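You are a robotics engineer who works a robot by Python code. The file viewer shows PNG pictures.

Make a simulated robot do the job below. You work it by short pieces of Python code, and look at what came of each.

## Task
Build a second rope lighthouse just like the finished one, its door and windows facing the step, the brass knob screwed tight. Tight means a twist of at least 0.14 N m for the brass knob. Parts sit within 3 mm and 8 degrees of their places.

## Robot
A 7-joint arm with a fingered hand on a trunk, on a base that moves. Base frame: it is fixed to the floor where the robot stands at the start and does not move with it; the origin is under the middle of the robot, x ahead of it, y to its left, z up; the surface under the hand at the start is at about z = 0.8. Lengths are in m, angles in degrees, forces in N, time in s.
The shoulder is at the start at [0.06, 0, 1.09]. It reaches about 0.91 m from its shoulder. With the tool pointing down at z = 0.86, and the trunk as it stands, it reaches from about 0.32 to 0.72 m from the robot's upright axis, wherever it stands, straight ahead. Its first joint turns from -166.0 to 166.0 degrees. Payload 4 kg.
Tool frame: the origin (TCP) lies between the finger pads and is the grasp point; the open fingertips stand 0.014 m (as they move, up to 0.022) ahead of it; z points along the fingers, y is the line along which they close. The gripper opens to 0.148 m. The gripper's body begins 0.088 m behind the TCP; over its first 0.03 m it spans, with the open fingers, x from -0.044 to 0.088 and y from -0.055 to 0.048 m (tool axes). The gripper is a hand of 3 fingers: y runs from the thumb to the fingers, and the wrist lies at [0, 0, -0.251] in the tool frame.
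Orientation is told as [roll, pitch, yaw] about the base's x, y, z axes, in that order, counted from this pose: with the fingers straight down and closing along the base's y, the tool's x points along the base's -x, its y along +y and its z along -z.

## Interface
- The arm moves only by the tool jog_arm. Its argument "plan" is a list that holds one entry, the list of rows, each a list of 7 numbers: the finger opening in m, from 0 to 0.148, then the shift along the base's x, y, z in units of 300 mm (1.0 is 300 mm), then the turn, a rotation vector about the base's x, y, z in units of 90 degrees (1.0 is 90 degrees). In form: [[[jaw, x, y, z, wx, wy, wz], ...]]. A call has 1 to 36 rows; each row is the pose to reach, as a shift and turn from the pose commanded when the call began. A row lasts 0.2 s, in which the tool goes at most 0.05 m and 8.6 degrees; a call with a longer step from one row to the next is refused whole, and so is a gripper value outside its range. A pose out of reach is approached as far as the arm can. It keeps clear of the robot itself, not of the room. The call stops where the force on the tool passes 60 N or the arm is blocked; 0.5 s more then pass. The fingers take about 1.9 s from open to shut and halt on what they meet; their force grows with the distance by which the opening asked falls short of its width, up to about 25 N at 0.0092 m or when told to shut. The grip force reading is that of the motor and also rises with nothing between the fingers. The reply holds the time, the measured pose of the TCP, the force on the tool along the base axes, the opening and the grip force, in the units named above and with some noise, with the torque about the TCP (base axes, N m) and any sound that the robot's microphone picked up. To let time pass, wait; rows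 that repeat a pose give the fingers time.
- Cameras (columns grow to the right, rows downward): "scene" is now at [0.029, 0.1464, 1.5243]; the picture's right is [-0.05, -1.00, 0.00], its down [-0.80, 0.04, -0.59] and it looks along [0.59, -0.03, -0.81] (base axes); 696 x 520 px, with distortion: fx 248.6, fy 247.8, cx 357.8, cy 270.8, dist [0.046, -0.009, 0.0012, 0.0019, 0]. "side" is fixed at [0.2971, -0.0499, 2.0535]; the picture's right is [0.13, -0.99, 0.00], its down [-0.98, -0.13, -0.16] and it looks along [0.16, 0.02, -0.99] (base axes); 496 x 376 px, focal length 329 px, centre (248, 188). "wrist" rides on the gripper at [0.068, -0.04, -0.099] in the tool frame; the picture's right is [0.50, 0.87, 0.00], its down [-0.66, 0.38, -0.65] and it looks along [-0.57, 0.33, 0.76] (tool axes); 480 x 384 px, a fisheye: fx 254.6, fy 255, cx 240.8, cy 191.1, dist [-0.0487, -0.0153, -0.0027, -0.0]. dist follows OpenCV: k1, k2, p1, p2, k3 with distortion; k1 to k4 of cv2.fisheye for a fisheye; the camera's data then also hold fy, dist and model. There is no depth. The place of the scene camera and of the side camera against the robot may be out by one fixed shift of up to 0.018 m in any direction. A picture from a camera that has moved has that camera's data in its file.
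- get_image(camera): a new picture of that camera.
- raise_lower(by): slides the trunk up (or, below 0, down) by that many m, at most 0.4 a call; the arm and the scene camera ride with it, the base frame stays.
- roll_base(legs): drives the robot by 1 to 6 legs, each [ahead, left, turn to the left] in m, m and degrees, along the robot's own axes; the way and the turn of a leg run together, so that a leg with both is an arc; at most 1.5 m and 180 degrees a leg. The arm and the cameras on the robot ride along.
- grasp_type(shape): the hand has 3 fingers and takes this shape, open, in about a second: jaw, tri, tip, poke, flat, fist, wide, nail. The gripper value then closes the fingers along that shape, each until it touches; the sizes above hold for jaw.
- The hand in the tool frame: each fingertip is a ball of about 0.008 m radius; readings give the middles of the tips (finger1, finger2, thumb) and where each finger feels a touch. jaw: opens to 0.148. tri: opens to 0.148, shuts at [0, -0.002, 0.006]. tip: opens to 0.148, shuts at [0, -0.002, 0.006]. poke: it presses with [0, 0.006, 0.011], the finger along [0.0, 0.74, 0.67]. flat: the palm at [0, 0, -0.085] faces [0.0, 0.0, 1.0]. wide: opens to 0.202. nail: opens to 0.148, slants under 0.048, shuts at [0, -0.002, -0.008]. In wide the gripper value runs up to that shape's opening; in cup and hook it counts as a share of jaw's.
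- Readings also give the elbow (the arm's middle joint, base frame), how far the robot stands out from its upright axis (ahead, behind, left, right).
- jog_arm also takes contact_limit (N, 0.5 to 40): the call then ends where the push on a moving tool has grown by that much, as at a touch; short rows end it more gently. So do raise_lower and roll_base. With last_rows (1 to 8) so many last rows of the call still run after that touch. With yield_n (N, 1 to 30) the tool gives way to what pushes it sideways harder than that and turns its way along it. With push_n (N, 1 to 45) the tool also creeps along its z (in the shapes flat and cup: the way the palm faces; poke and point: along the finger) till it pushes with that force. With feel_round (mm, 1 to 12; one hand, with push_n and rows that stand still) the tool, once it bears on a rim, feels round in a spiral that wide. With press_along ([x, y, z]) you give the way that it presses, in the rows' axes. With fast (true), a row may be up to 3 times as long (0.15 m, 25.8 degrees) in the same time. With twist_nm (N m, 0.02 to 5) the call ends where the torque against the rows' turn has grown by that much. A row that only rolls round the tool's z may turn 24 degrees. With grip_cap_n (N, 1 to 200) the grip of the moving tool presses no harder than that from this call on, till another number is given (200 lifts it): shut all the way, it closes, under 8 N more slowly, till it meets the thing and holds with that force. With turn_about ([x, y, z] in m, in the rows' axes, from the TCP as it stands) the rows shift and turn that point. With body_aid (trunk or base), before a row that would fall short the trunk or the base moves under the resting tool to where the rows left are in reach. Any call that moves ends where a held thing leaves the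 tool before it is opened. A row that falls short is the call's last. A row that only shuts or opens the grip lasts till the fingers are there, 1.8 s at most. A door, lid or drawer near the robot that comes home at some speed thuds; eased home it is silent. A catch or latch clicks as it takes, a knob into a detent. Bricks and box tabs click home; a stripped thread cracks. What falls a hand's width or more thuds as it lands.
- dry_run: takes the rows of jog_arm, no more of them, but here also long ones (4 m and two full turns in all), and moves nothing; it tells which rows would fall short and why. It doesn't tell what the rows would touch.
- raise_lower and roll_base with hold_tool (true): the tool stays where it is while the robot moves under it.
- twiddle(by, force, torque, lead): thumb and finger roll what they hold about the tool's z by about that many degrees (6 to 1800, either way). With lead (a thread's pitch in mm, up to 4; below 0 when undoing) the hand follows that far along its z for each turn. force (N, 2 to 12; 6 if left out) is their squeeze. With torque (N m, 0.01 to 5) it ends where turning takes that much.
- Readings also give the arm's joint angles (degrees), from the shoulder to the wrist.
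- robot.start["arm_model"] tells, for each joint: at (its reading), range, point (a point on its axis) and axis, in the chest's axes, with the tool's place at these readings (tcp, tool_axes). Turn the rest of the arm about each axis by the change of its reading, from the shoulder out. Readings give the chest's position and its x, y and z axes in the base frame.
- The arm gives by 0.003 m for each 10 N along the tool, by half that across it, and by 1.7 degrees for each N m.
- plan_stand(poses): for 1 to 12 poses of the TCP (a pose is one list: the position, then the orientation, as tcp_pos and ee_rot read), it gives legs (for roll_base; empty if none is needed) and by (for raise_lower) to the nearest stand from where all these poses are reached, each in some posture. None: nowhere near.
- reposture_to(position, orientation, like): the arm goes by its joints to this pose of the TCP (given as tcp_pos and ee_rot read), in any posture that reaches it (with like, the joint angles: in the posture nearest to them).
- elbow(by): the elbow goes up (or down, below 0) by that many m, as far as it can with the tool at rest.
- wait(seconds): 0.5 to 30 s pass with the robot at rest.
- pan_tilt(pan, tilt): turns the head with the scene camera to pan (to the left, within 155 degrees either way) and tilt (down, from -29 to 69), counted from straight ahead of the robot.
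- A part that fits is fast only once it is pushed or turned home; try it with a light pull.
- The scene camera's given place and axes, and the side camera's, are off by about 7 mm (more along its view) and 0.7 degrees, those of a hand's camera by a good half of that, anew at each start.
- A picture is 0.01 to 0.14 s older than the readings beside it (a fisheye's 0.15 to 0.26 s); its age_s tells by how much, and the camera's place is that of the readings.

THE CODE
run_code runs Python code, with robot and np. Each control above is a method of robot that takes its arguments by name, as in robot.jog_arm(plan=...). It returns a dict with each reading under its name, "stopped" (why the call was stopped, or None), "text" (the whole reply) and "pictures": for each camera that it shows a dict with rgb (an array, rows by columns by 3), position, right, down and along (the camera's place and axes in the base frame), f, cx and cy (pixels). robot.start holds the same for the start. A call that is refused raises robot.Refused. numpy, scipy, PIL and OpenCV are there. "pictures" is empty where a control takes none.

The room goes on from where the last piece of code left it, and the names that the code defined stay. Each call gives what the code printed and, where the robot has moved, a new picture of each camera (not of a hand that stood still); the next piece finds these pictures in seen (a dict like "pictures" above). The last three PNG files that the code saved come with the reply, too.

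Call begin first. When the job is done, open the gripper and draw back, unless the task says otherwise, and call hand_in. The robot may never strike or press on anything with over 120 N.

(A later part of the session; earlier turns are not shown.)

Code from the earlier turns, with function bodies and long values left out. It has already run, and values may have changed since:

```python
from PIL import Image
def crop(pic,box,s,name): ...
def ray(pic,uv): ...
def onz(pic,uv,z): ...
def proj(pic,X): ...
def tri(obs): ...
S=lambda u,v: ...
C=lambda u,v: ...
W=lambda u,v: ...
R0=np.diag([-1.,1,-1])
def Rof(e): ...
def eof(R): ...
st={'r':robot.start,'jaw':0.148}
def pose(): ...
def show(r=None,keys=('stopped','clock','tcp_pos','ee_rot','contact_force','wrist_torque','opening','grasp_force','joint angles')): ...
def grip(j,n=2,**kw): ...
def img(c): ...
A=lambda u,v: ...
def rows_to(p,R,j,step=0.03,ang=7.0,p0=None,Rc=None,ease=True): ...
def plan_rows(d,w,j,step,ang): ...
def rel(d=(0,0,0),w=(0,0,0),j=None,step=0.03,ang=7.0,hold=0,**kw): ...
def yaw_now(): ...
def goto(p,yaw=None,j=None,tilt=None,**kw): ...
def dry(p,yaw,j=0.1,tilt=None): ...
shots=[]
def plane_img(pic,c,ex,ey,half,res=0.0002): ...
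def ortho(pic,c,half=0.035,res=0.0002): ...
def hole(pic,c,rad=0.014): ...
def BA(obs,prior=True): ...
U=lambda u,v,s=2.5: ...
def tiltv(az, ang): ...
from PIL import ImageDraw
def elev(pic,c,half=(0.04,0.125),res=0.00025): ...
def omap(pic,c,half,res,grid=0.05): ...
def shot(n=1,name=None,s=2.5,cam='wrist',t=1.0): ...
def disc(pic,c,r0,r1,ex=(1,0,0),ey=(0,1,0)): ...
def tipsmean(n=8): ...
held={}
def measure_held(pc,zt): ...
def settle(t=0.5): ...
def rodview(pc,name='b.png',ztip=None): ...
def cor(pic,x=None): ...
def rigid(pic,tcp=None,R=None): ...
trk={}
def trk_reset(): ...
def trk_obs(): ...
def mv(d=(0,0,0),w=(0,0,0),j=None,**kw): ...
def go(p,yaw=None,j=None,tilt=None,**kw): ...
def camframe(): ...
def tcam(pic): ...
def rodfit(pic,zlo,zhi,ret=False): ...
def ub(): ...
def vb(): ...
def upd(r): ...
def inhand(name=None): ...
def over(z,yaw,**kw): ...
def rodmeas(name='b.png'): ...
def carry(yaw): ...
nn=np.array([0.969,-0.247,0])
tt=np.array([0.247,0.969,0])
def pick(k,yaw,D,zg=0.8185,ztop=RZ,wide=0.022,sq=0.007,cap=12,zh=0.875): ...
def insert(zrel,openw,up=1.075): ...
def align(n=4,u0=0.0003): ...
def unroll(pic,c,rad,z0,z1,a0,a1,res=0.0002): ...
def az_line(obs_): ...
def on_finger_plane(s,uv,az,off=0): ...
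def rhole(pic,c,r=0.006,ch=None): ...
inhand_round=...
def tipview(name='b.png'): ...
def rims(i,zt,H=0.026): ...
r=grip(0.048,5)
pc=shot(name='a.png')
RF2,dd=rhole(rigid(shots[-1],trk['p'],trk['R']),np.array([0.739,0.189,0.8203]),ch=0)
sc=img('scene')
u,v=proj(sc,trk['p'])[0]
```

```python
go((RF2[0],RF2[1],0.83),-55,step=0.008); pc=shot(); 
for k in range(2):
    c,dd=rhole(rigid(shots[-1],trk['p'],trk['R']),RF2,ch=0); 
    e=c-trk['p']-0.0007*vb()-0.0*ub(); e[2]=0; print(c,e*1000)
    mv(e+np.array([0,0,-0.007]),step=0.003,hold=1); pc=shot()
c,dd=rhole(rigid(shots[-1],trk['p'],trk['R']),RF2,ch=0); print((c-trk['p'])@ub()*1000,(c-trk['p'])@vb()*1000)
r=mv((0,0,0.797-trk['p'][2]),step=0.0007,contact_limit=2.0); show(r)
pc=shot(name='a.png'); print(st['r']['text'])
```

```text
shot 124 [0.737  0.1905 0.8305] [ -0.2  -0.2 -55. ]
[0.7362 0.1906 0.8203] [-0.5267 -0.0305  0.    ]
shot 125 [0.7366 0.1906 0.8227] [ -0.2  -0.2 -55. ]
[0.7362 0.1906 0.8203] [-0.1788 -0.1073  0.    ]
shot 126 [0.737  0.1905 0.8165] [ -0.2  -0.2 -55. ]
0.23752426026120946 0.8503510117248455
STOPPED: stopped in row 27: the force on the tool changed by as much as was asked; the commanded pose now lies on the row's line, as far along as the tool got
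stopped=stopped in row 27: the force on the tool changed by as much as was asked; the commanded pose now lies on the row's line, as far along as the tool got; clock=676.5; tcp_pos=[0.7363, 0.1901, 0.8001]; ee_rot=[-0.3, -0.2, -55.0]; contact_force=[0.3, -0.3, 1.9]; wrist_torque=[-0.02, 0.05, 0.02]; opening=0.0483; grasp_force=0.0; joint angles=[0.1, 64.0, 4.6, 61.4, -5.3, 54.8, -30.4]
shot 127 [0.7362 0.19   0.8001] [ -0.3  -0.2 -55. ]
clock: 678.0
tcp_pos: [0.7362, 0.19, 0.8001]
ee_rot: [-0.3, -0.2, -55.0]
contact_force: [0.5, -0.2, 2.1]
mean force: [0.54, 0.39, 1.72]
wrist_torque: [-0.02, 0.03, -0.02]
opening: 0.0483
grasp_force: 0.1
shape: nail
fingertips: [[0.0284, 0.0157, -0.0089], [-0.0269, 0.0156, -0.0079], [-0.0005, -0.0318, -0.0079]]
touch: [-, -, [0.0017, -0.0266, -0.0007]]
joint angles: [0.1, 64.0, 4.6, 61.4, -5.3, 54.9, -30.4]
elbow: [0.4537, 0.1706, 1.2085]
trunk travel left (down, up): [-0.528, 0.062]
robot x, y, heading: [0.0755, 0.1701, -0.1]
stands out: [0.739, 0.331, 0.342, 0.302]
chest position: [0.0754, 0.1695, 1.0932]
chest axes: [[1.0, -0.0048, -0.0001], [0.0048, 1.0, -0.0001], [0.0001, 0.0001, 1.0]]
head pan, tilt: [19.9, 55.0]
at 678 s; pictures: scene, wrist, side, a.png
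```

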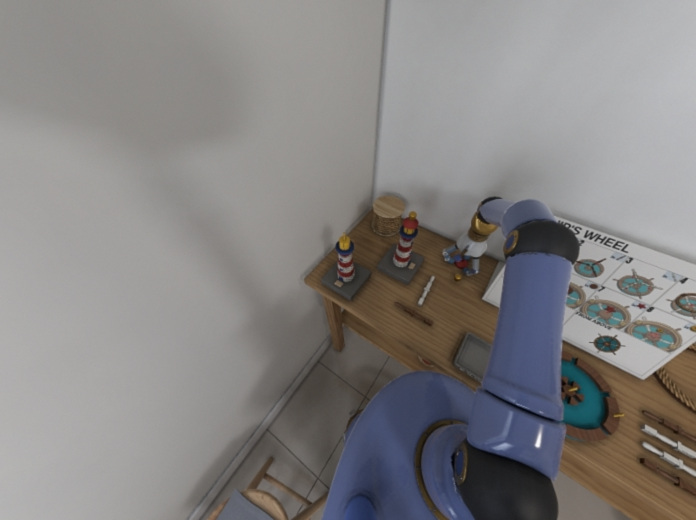

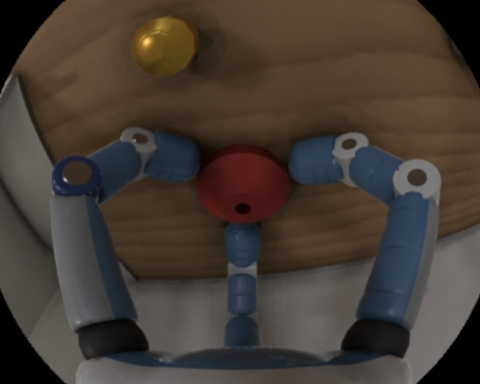

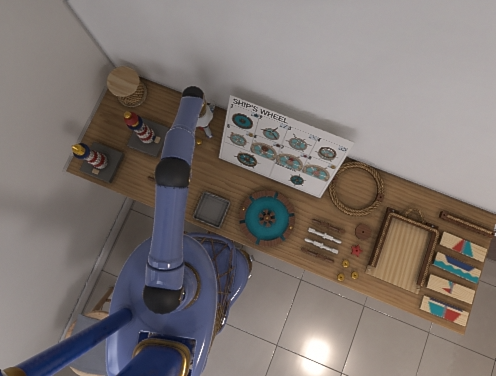

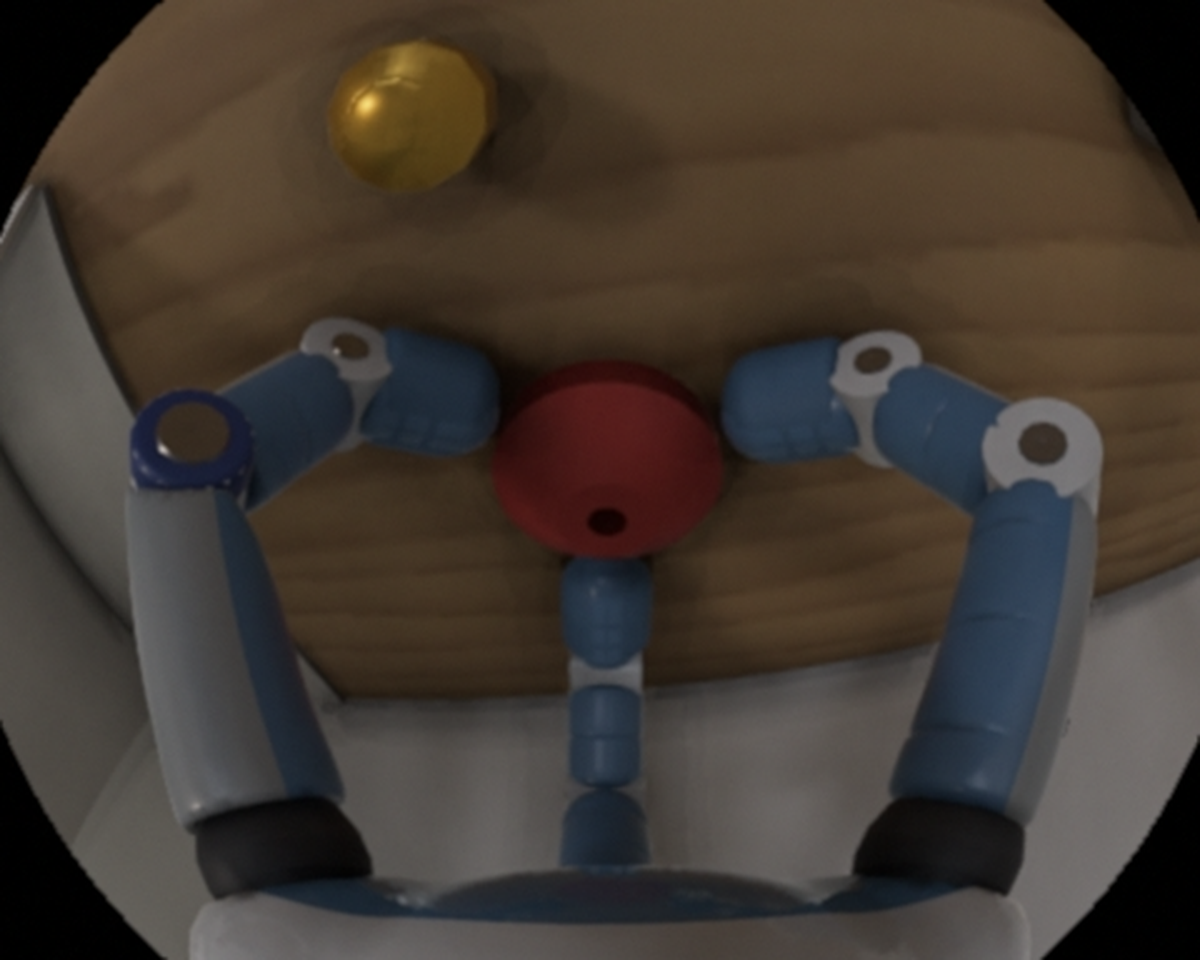

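```python
r=grip(0.034,6,push_n=3,grip_cap_n=5); show(); print(r['fingertips'],r['touch'])
settle(); trk_reset(); show(); print(st['r']['fingertips'],st['r']['touch'])
mv((0,0,0.006),step=0.002); settle(1.0); show(); print(st['r']['fingertips'],st['r']['touch'])
pc=shot(name='a.png',t=1.5); show(); print(st['r']['fingertips'],st['r']['touch'])
```

```text
stopped=None; clock=680.6; tcp_pos=[0.7369, 0.1915, 0.7989]; ee_rot=[-0.3, -0.2, -55.0]; contact_force=[-0.1, -0.1, 3.3]; wrist_torque=[0.0, 0.05, 0.01]; opening=0.0393; grasp_force=4.8; joint angles=[0.0, 64.1, 4.6, 61.5, -5.3, 54.7, -30.3]
[[0.0239, 0.0146, -0.0091], [-0.023, 0.0144, -0.0087], [0.0002, -0.0261, -0.0096]] [[0.0185, 0.0112, -0.0073], [-0.017, 0.0119, -0.0088], [0.0013, -0.0231, -0.0059]]
stopped=None; clock=681.1; tcp_pos=[0.7369, 0.1915, 0.7989]; ee_rot=[-0.3, -0.2, -55.0]; contact_force=[-0.5, -0.6, 2.9]; wrist_torque=[-0.04, 0.03, 0.01]; opening=0.0392; grasp_force=5.2; joint angles=[0.0, 64.1, 4.6, 61.5, -5.3, 54.7, -30.3]
[[0.0239, 0.0146, -0.0091], [-0.023, 0.0144, -0.0087], [0.0002, -0.0261, -0.0096]] [[0.0178, 0.0113, -0.008], [-0.0181, 0.0117, -0.0063], [0.0005, -0.0221, -0.0055]]
stopped=None; clock=682.9; tcp_pos=[0.736, 0.1901, 0.8035]; ee_rot=[-0.2, -0.2, -55.0]; contact_force=[-0.2, -0.4, -0.4]; wrist_torque=[-0.01, -0.03, 0.02]; opening=0.0388; grasp_force=5.0; joint angles=[0.1, 63.4, 4.7, 62.1, -5.3, 54.8, -30.3]
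[[0.0237, 0.0129, -0.0089], [-0.0233, 0.0147, -0.0082], [-0.0004, -0.0259, -0.0086]] [[0.018, 0.0102, -0.0086], [-0.0175, 0.0117, -0.0081], [0.0024, -0.0216, -0.0085]]
shot 128 [0.7361 0.1901 0.8036] [ -0.2  -0.2 -55. ]
stopped=None; clock=684.4; tcp_pos=[0.7361, 0.1901, 0.8036]; ee_rot=[-0.2, -0.2, -55.0]; contact_force=[0.2, 0.3, 0.5]; wrist_torque=[0.01, 0.02, -0.01]; opening=0.0391; grasp_force=5.0; joint angles=[0.1, 63.4, 4.6, 62.1, -5.3, 54.8, -30.3]
[[0.0237, 0.0129, -0.0089], [-0.0228, 0.0137, -0.0085], [-0.0004, -0.0259, -0.0086]] [[0.0178, 0.0111, -0.0087], [-0.0171, 0.0128, -0.0092], [0.0018, -0.0213, -0.0082]]
at 684 s; pictures: scene, wrist, side, a.png
```

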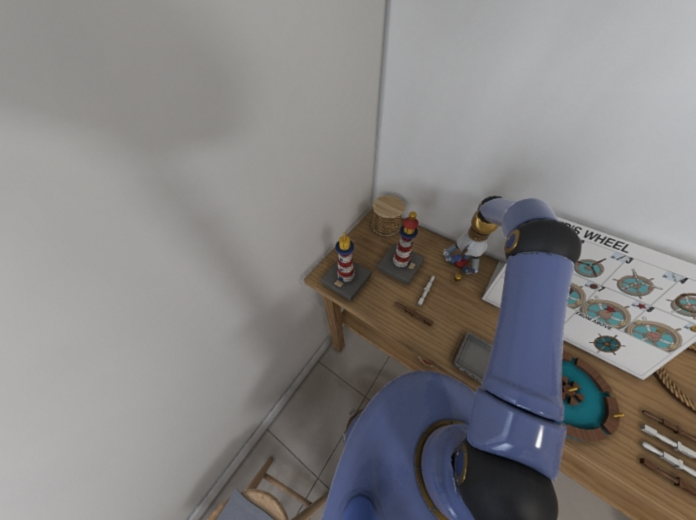

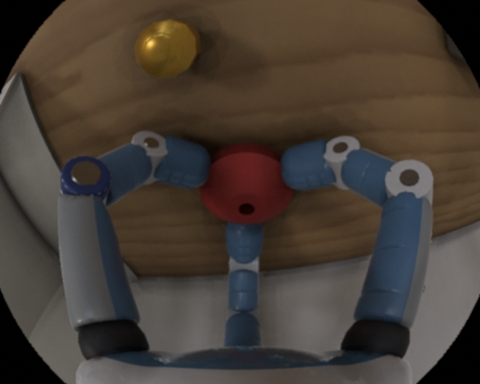

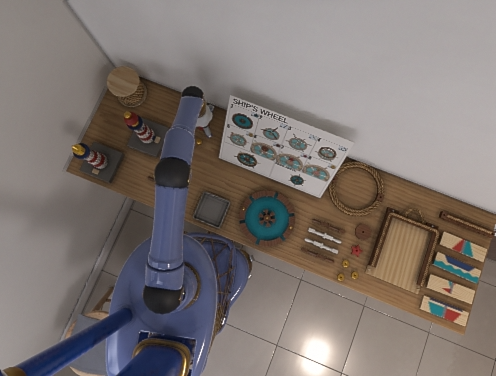

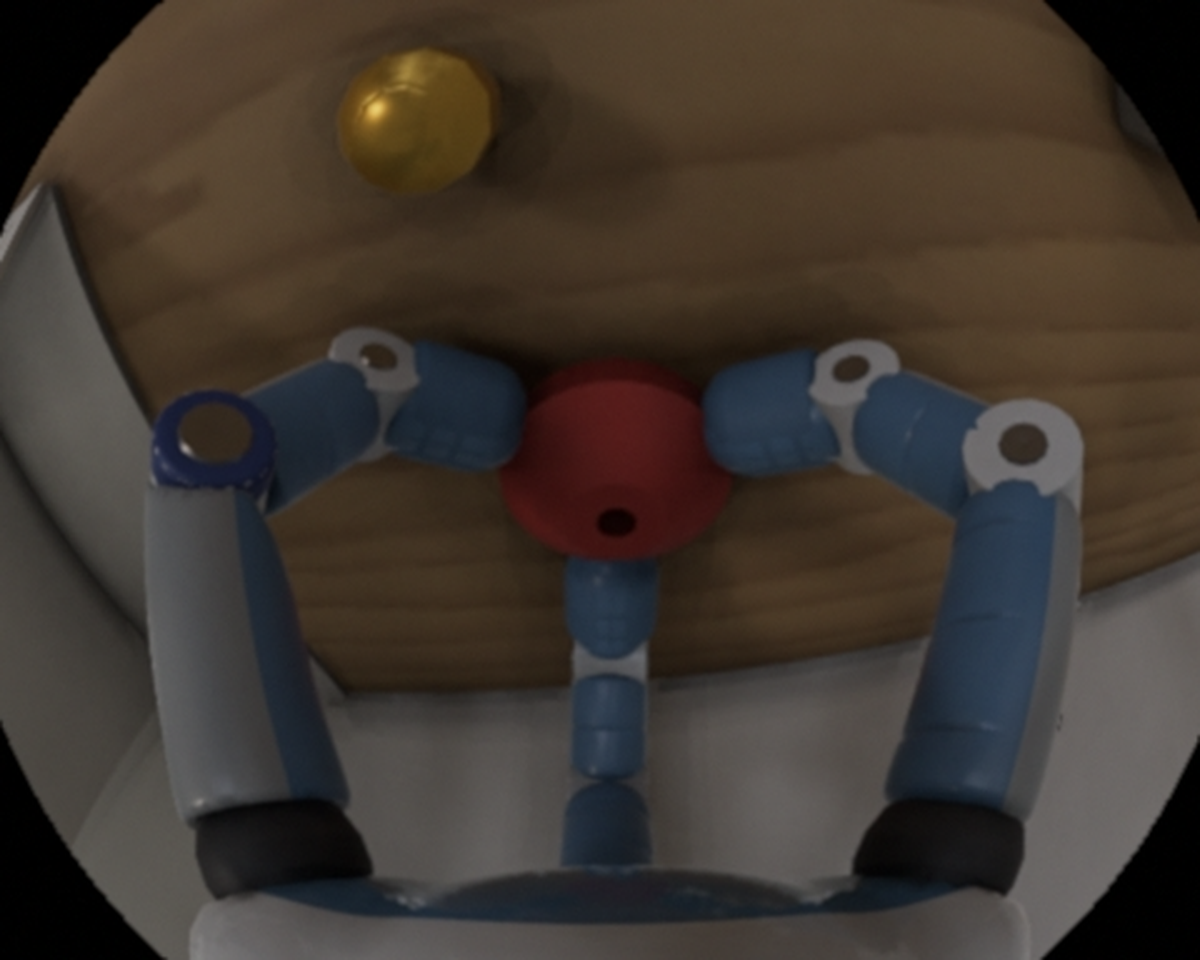

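```python
held['zt']=-0.020
def hp():
    pc=shots[-1]; im=pc['rgb'].astype(float)
    sub=im[198:220,235:260,0]; thr=(np.percentile(sub,70)+sub.min())/2
    w=np.clip(thr-sub,0,None); yy,xx=np.mgrid[198:220,235:260]
    return (w*xx).sum()/w.sum(),(w*yy).sum()/w.sum()
print(hp())
mv((0,0,0.005),step=0.002)
for i in range(3):
    shot(t=3.0,name='a.png'); print(hp(),st['r']['opening'],st['r']['grasp_force'],st['r']['touch'])
```

```text
(np.float64(246.05069124423963), np.float64(208.38018433179724))
shot 129 [0.7362 0.1914 0.8087] [ -0.2  -0.2 -55. ]
(np.float64(245.92595708876735), np.float64(208.56668068994531)) 0.0389 5.4 [[0.0179, 0.0108, -0.0093], [-0.0167, 0.0122, -0.0096], [0.0016, -0.022, -0.0074]]
shot 130 [0.7362 0.1914 0.8087] [ -0.2  -0.2 -55. ]
(np.float64(245.9239299179419), np.float64(208.56775338212464)) 0.0389 4.8 [[0.0178, 0.011, -0.0091], [-0.0167, 0.0118, -0.0083], [0.0022, -0.0211, -0.0078]]
shot 131 [0.7362 0.1914 0.8087] [ -0.2  -0.2 -55. ]
(np.float64(245.96877787689562), np.float64(208.58117752007138)) 0.0389 4.8 [[0.018, 0.0114, -0.0085], [-0.0168, 0.012, -0.0086], [0.0024, -0.0208, -0.0082]]
at 694 s; pictures: scene, wrist, side, a.png
```

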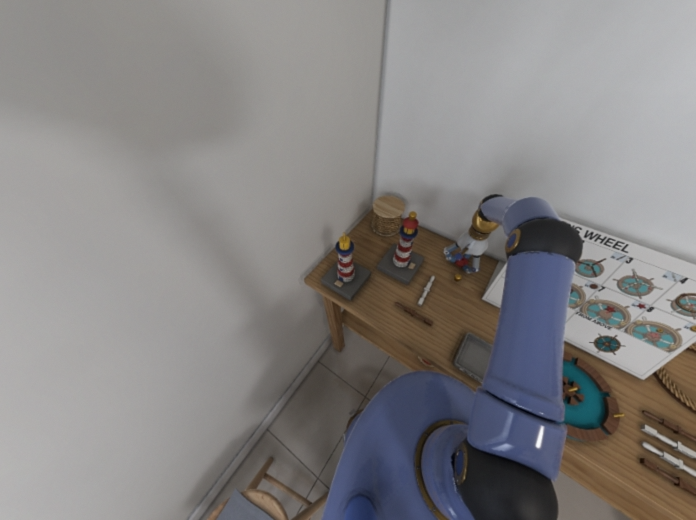

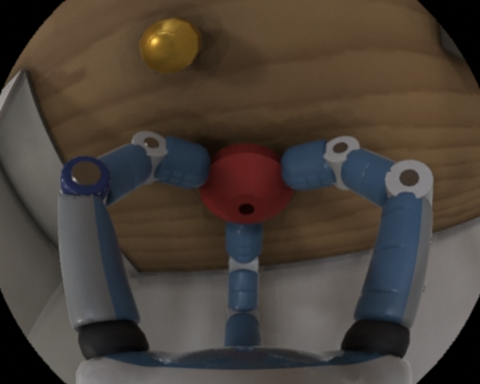

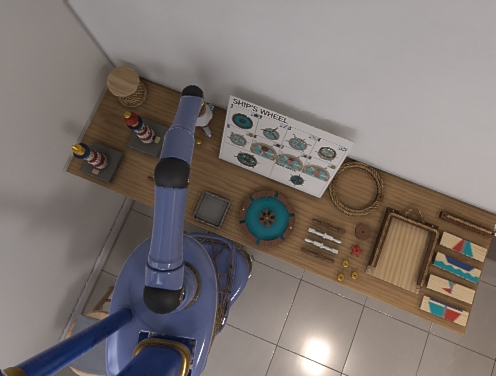

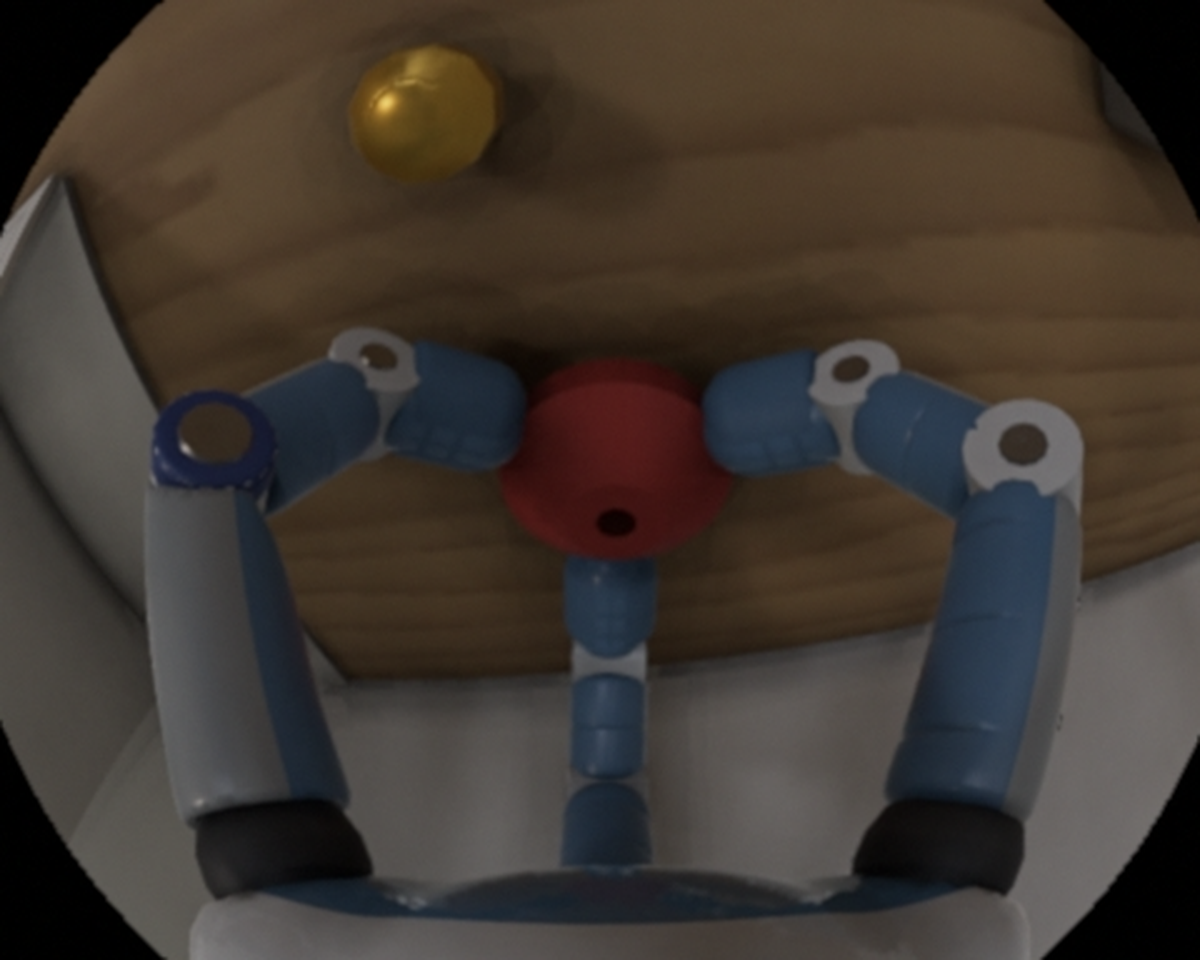

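```python
for k in range(2):
    mv((0,0,0.008),step=0.008); mv((0,0,-0.008),step=0.008)
    mv((-0.008,0,0),step=0.008); mv((0.008,0,0),step=0.008)
    shot(t=0.5); print(hp(),st['r']['opening'],st['r']['grasp_force'],st['r']['touch'])
```

```text
shot 132 [0.7362 0.1888 0.8099] [ -0.2  -0.2 -55. ]
(np.float64(244.8062815222375), np.float64(208.10132966529116)) 0.0384 4.5 [[0.0179, 0.0119, -0.0095], [-0.0178, 0.0114, -0.0087], [0.0021, -0.0205, -0.0083]]
shot 133 [0.7363 0.1907 0.8091] [ -0.2  -0.2 -55. ]
(np.float64(244.85588364918468), np.float64(207.81886293521376)) 0.0384 4.9 [[0.018, 0.0113, -0.0093], [-0.0163, 0.0115, -0.0089], [0.0019, -0.0211, -0.0079]]
at 700 s; pictures: scene, wrist, side
```

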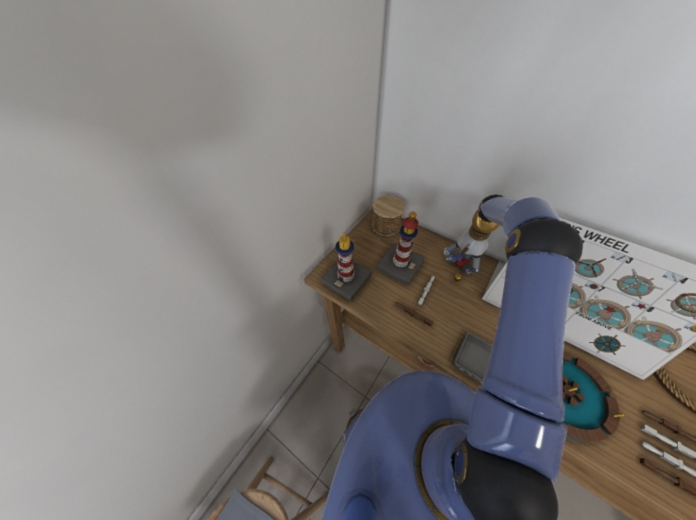

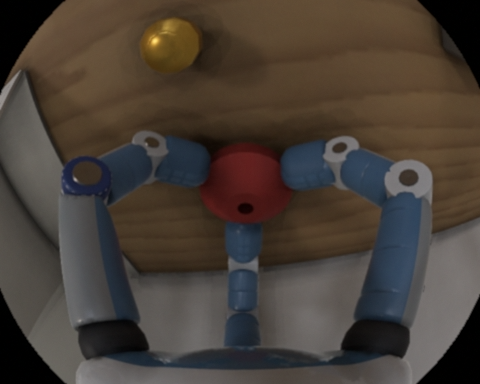

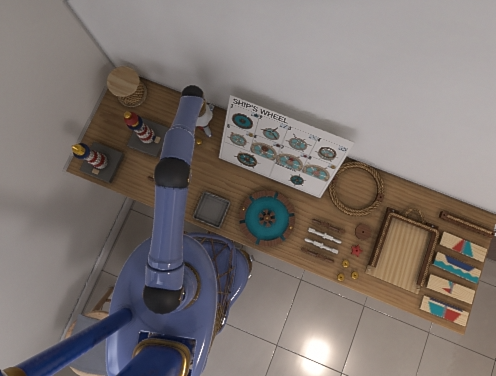

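```python
mv((0,0,-0.005),step=0.002)
shot(t=0.5); print(hp(),st['r']['opening'])
for k in range(3):
    mv((-0.010,0,0.003),step=0.002); mv((0.010,0,-0.003),step=0.002)
    shot(t=0.5); print(hp(),st['r']['opening'],st['r']['grasp_force'],st['r']['touch'])
```

```text
shot 134 [0.7365 0.1892 0.8048] [ -0.2  -0.2 -55. ]
(np.float64(244.93282636248415), np.float64(207.79974651457542)) 0.0383
shot 135 [0.7358 0.189  0.8037] [ -0.2  -0.2 -55. ]
(np.float64(246.38317367763432), np.float64(208.2944606413994)) 0.038 5.4 [[0.0187, 0.0122, -0.0078], [-0.0161, 0.0136, -0.0083], [0.0016, -0.0197, -0.0082]]
shot 136 [0.7371 0.1924 0.8029] [ -0.2  -0.2 -55. ]
(np.float64(246.35661283282408), np.float64(208.58271497162812)) 0.0385 5.2 [[0.0179, 0.0122, -0.0082], [-0.0176, 0.0129, -0.0075], [0.0015, -0.0194, -0.0076]]
shot 137 [0.7362 0.1897 0.8034] [ -0.2  -0.2 -55. ]
(np.float64(246.3542832544124), np.float64(208.5832974601808)) 0.0385 4.9 [[0.018, 0.0119, -0.0072], [-0.0168, 0.0138, -0.0088], [0.0018, -0.0199, -0.0077]]
at 715 s; pictures: scene, wrist, side
```

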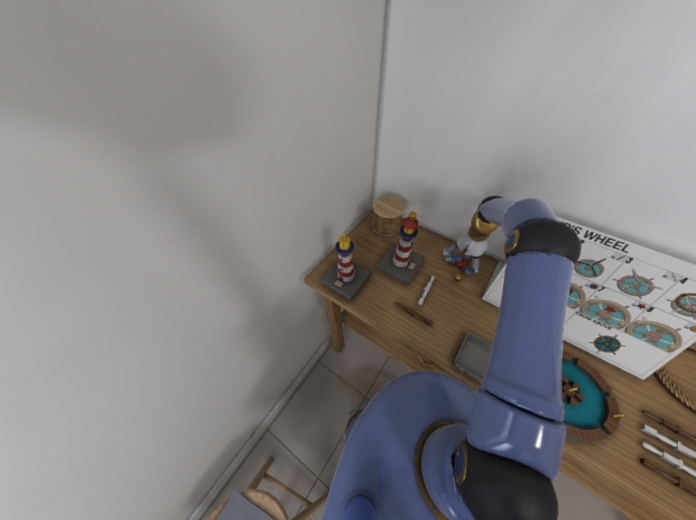

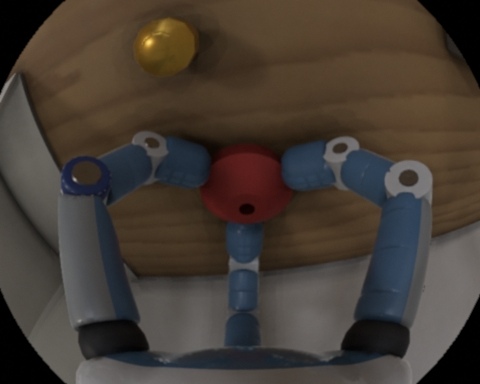

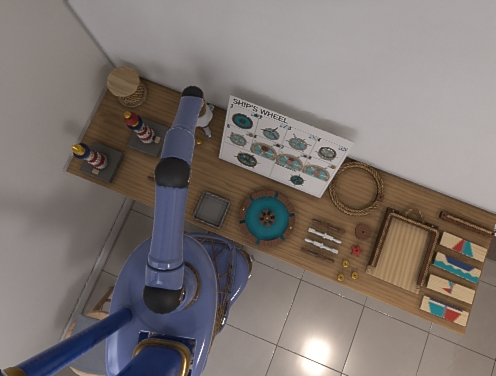

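```python
for k in range(3):
    mv((-0.012,0,0.012),step=0.012); mv((0.012,0,-0.012),step=0.012)
    mv(w=(0,0,6)); mv(w=(0,0,-6))
    shot(t=0.5); print(hp(),st['r']['opening'],st['r']['grasp_force'],st['r']['touch'])
crop(shots[-1],(180,130,310,240),8,'a.png')
```

```text
shot 138 [0.736  0.1895 0.8034] [ -0.1  -0.  -55.1]
(np.float64(246.31343924431087), np.float64(208.56848432803778)) 0.0385 5.3 [[0.0182, 0.0123, -0.0078], [-0.0167, 0.0129, -0.0071], [0.0011, -0.0204, -0.008]]
shot 139 [0.7361 0.1904 0.8048] [ -0.2   0.1 -54.8]
(np.float64(244.6018477782666), np.float64(207.7976242850858)) 0.038 5.1 [[0.0184, 0.0118, -0.0085], [-0.0176, 0.0127, -0.0092], [0.0028, -0.0211, -0.0078]]
shot 140 [0.7372 0.1908 0.8027] [  0.   0. -55.]
(np.float64(245.8496459808413), np.float64(208.3948354852145)) 0.0385 5.3 [[0.0174, 0.0114, -0.0092], [-0.0174, 0.0118, -0.0093], [0.0021, -0.0199, -0.008]]
at 725 s; pictures: scene, wrist, side, a.png
```

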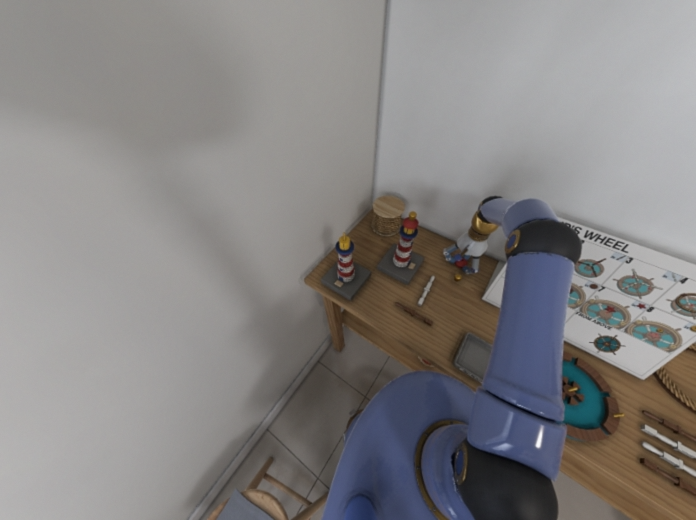

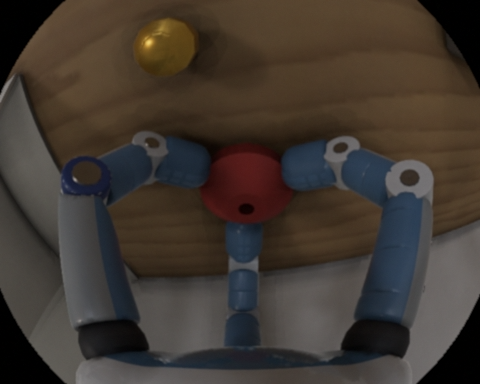

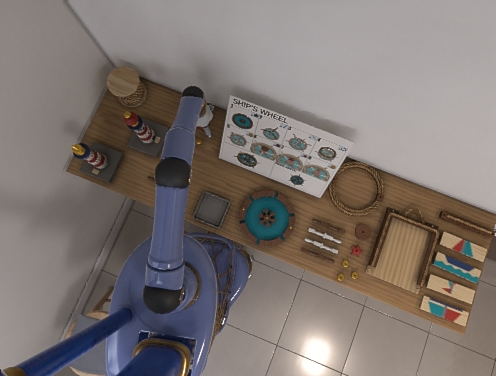

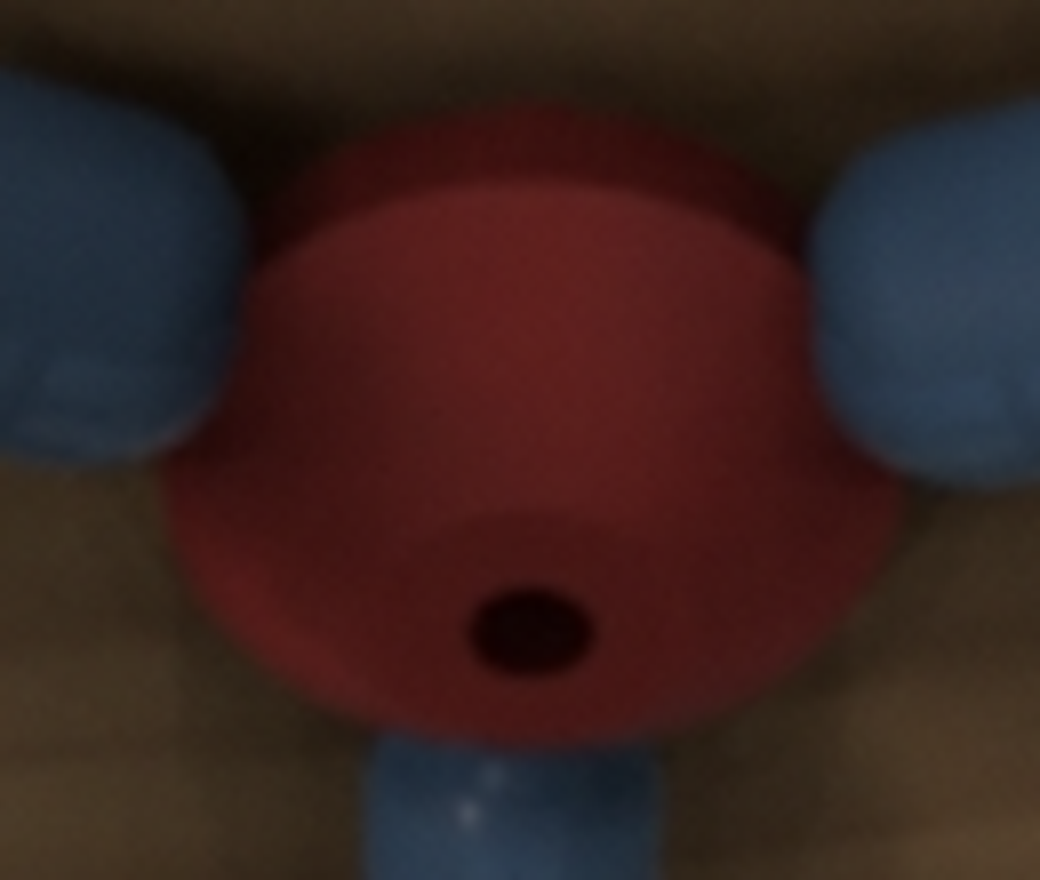

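```python
held['zt']=-0.021
inhand_round(ch=0)
go((0.728,0.192,0.85),-55,step=0.008); shot(t=0.5); print(hp(),st['r']['opening'])
go((0.66,0.21,0.89),-55,step=0.012); shot(t=0.5); print(hp(),st['r']['opening'])
if st['r']['opening']>0.0372:
    go((0.57,0.23,1.0),-55,step=0.015); shot(t=0.5); print(hp(),st['r']['opening'])
show()
```

```text
shot 141 [0.7372 0.1908 0.8028] [  0.   0. -55.]
in hand: u,v (mm) -1.11 2.01 dia 6.76
shot 142 [0.7279 0.1914 0.851 ] [  0.   0. -55.]
(np.float64(245.77820152549177), np.float64(208.38639100762745)) 0.0386
shot 143 [0.661  0.2096 0.8897] [  0.   0. -55.]
(np.float64(245.80638758570913), np.float64(208.4702273547456)) 0.0386
shot 144 [0.569  0.2302 1.0009] [  0.   0. -55.]
(np.float64(245.89643652561247), np.float64(208.43429844097994)) 0.0386
stopped=None; clock=733.8; tcp_pos=[0.569, 0.2302, 1.0009]; ee_rot=[0.0, 0.0, -55.0]; contact_force=[-0.2, -0.6, -0.5]; wrist_torque=[0.02, 0.0, -0.04]; opening=0.0386; grasp_force=4.4; joint angles=[-2.0, 20.0, 7.3, 103.3, -2.9, 57.0, -24.7]
at 734 s; pictures: scene, wrist, side
```

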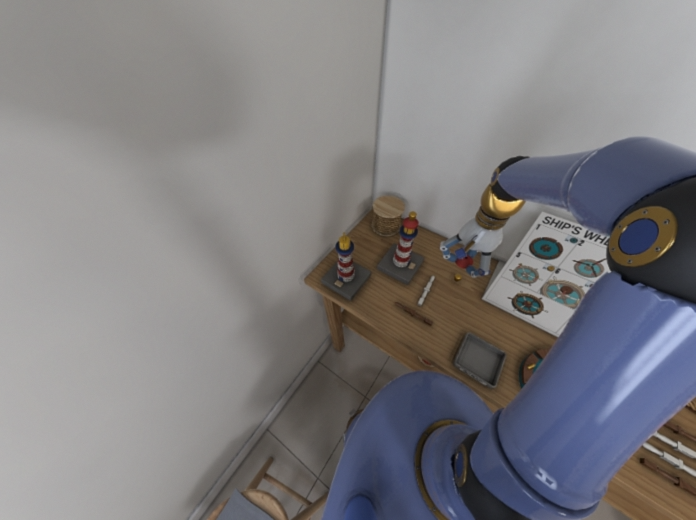

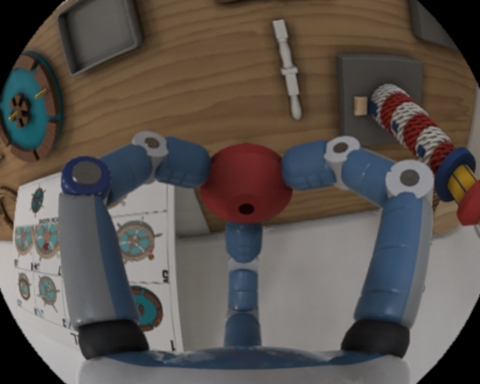

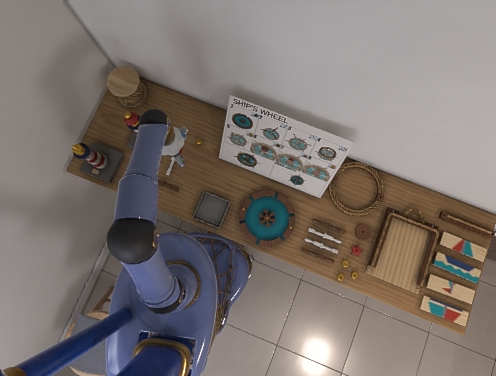

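```python
go((0.50,0.32,1.10),-55,step=0.015); shot(t=0.5); print(hp(),st['r']['opening'])
go((0.50,0.45,1.10),-55,step=0.015); shot(t=0.5); print(hp(),st['r']['opening'])
over(1.09,-55,step=0.012)
pc,cen=inhand_round(name='a.png',ch=0); print(hp()); show()
tipview()
```

```text
shot 145 [0.4987 0.3207 1.0997] [  0.   0. -55.]
(np.float64(246.1449168207024), np.float64(207.35046210720887)) 0.038
shot 146 [0.5002 0.4508 1.0997] [  0.   0. -55.]
(np.float64(245.20935323383085), np.float64(208.09592039800995)) 0.0386
shot 147 [0.5316 0.5523 1.0885] [  0.   0. -55.]
in hand: u,v (mm) -1.2 1.94 dia 6.84
(np.float64(245.34296296296296), np.float64(208.13222222222223))
stopped=None; clock=743.5; tcp_pos=[0.5316, 0.5523, 1.0885]; ee_rot=[0.0, 0.0, -55.0]; contact_force=[0.6, 0.5, 0.4]; wrist_torque=[0.01, -0.01, 0.0]; opening=0.0386; grasp_force=5.2; joint angles=[-34.2, 36.2, 18.0, 62.2, -10.5, 83.0, 14.9]
hole at [0.5305 0.5538 1.1108] (picture: right=+v, up=+u)
at 744 s; pictures: scene, wrist, side, a.png, b.png
```

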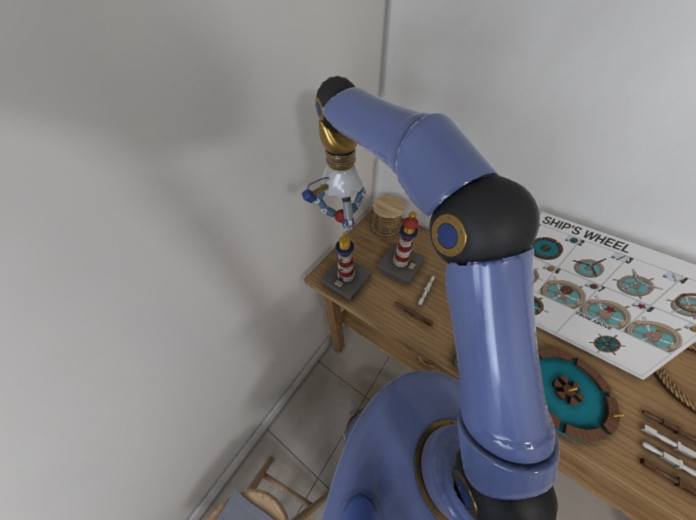

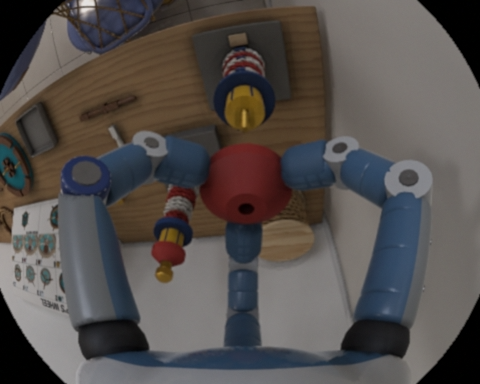

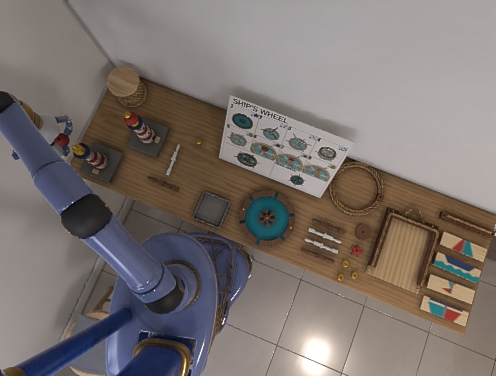

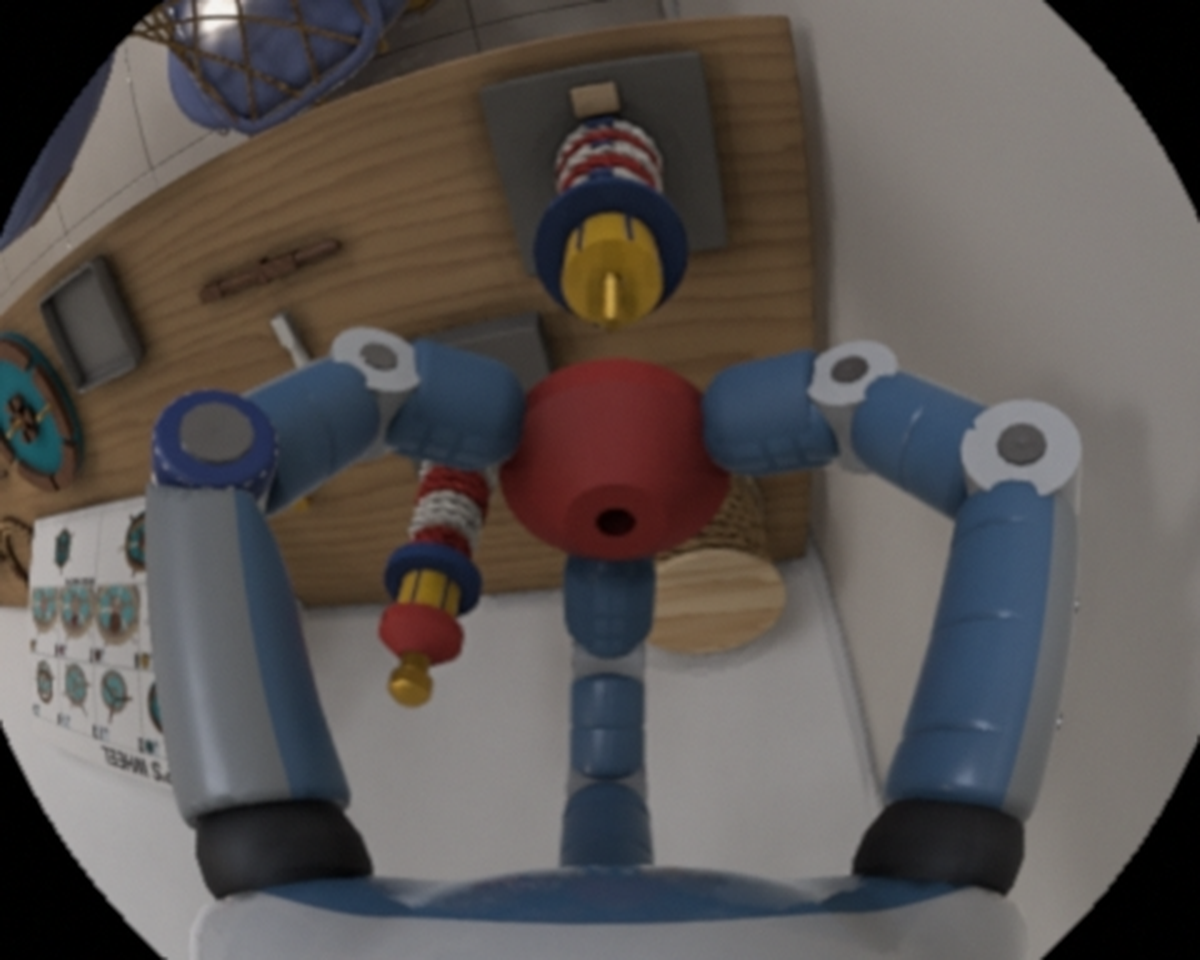

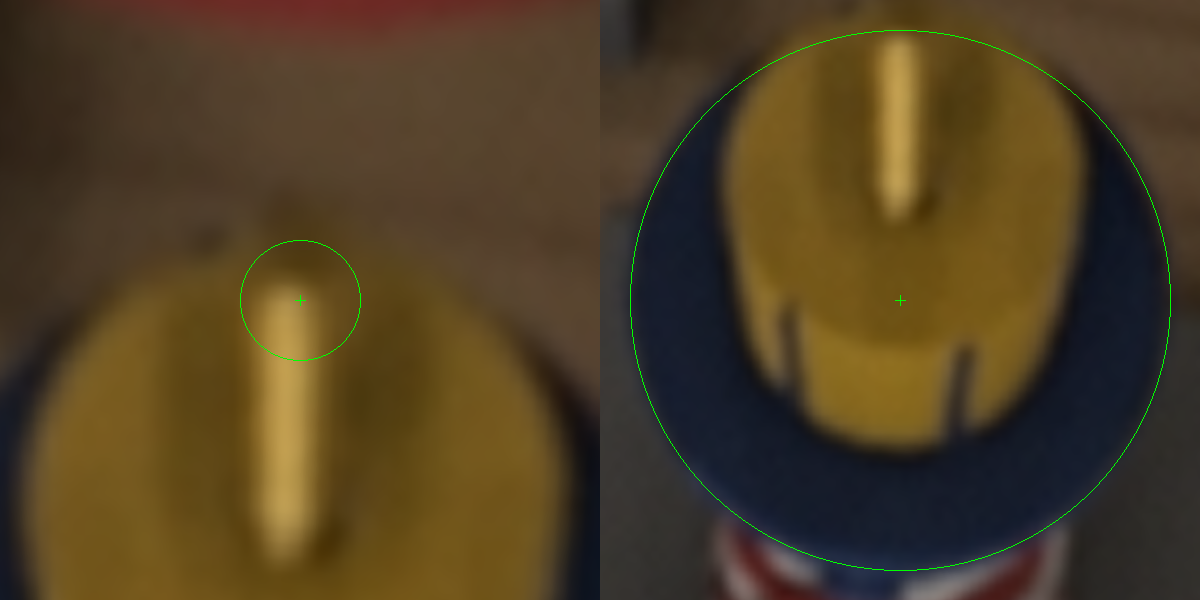

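```python
def overlay(pc,circs,box,s,name):
    I=Image.fromarray(np.clip(pc['rgb'].astype(float)*1.6,0,255).astype(np.uint8)).crop(box).resize(((box[2]-box[0])*s,(box[3]-box[1])*s),Image.BICUBIC); d=ImageDraw.Draw(I)
    for c,r_ in circs:
        t=np.radians(np.arange(0,360,6)); P=np.c_[c[0]+r_*np.cos(t),c[1]+r_*np.sin(t),np.full(len(t),c[2])]
        for p in P:
            q=np.ravel(proj(pc,p)); x=(q[0]+0.5-box[0])*s; y=(q[1]+0.5-box[1])*s; d.ellipse([x-1,y-1,x+1,y+1],fill=(0,255,0))
    I.save(name)
pc=rigid(shots[-1],(0,0,0),Rof([0,0,0])); c=R0@held['off']; print(c)
overlay(pc,[(c,0.0034),(c,0.0085),(c-[0,0,0.012],0.022),(c-[0,0,0.020],0.022)],(185,125,305,235),9,'a.png')
```

```text
[-0.002   0.0011  0.021 ]
at 744 s; pictures: a.png
```

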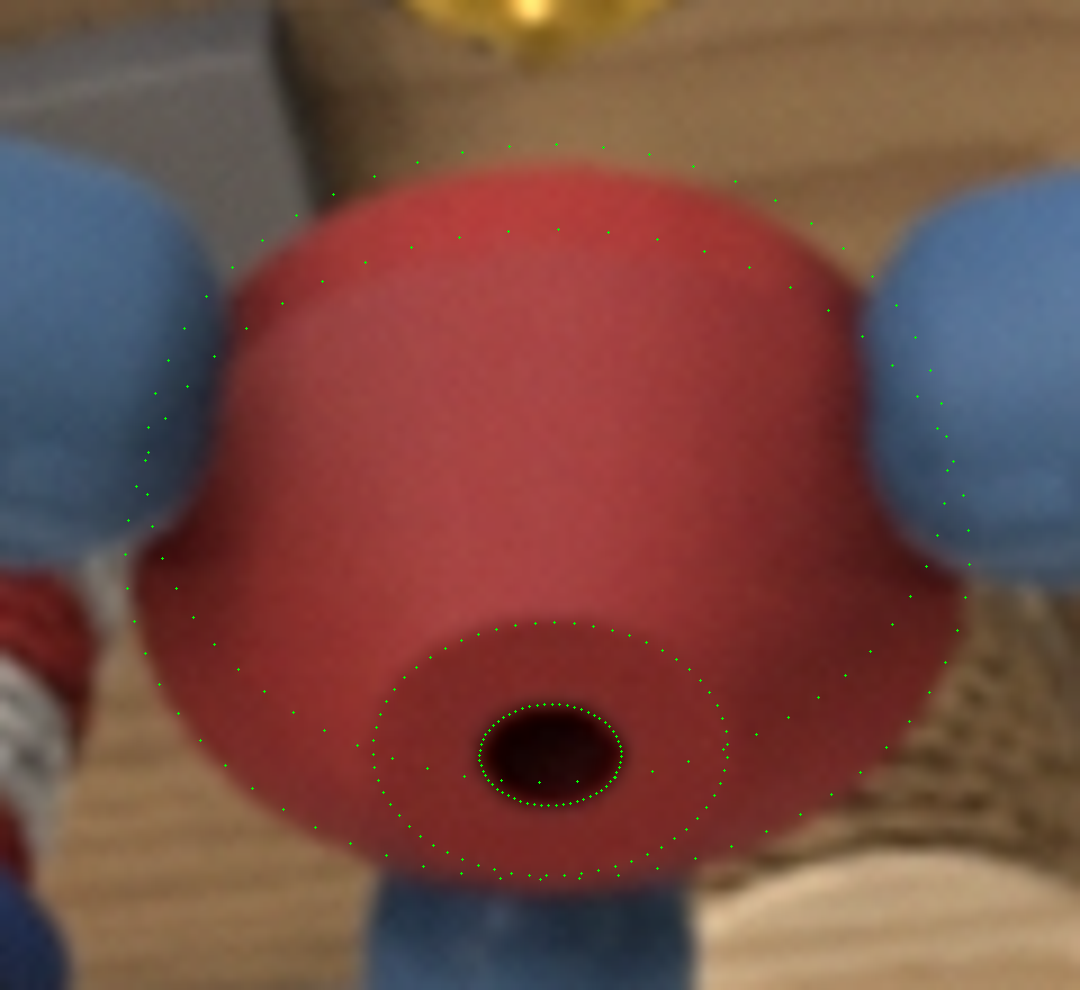

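```python
for i in range(118,130): print(i,shots[i]['tcp'],eof(shots[i]['R']).round(1),shots[i]['tips'][2])
def ov(i,name,hh=0.020,rim=0.008,zt=None):
    s=shots[i]; pc=rigid(s,(0,0,0),Rof([0,0,0]))
    z=(0.8+hh-s['tcp'][2]) if zt is None else zt
    cen,dd=rhole(pc,np.array([0,0,z]),ch=0); print(i,cen,dd)
    overlay(pc,[(cen,0.0034),(cen,0.0085),(cen-[0,0,hh-rim],0.022),(cen-[0,0,hh],0.022)],(185,125,305,235),9,name)
ov(127,'a.png'); ov(128,'b.png',zt=0.021)
```

```text
118 [0.7388 0.1862 0.8152] [  0.4  -0.2 -54.8] [ 0.0004 -0.0366  0.0065]
119 [0.7386 0.1863 0.8151] [  0.3  -0.3 -54.9] [-0.0004 -0.0256  0.0053]
120 [0.7385 0.1867 0.825 ] [  0.3  -0.2 -54.9] [-0.0004 -0.0256  0.0053]
121 [0.7385 0.1867 0.825 ] [  0.3  -0.1 -54.9] [-0.0004 -0.0256  0.0053]
122 [0.7377 0.1862 0.8262] [  0.2   0.  -55. ] [-0.0005 -0.025   0.0062]
123 [0.7304 0.1914 0.8707] [ -0.2  -0.2 -55. ] [-0.0005 -0.0318 -0.0079]
124 [0.737  0.1905 0.8305] [ -0.2  -0.2 -55. ] [-0.0005 -0.0318 -0.0079]
125 [0.7366 0.1906 0.8227] [ -0.2  -0.2 -55. ] [-0.0005 -0.0318 -0.0079]
126 [0.737  0.1905 0.8165] [ -0.2  -0.2 -55. ] [-0.0005 -0.0318 -0.0079]
127 [0.7362 0.19   0.8001] [ -0.3  -0.2 -55. ] [-0.0005 -0.0318 -0.0079]
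128 [0.7361 0.1901 0.8036] [ -0.2  -0.2 -55. ] [-0.0004 -0.0259 -0.0086]
129 [0.7362 0.1914 0.8087] [ -0.2  -0.2 -55. ] [-0.0004 -0.0259 -0.0086]
127 [-0.0004  0.0003  0.0199] 0.006778732563650231
128 [-0.002   0.0013  0.021 ] 0.006830190108561867
at 744 s; pictures: a.png, b.png
```

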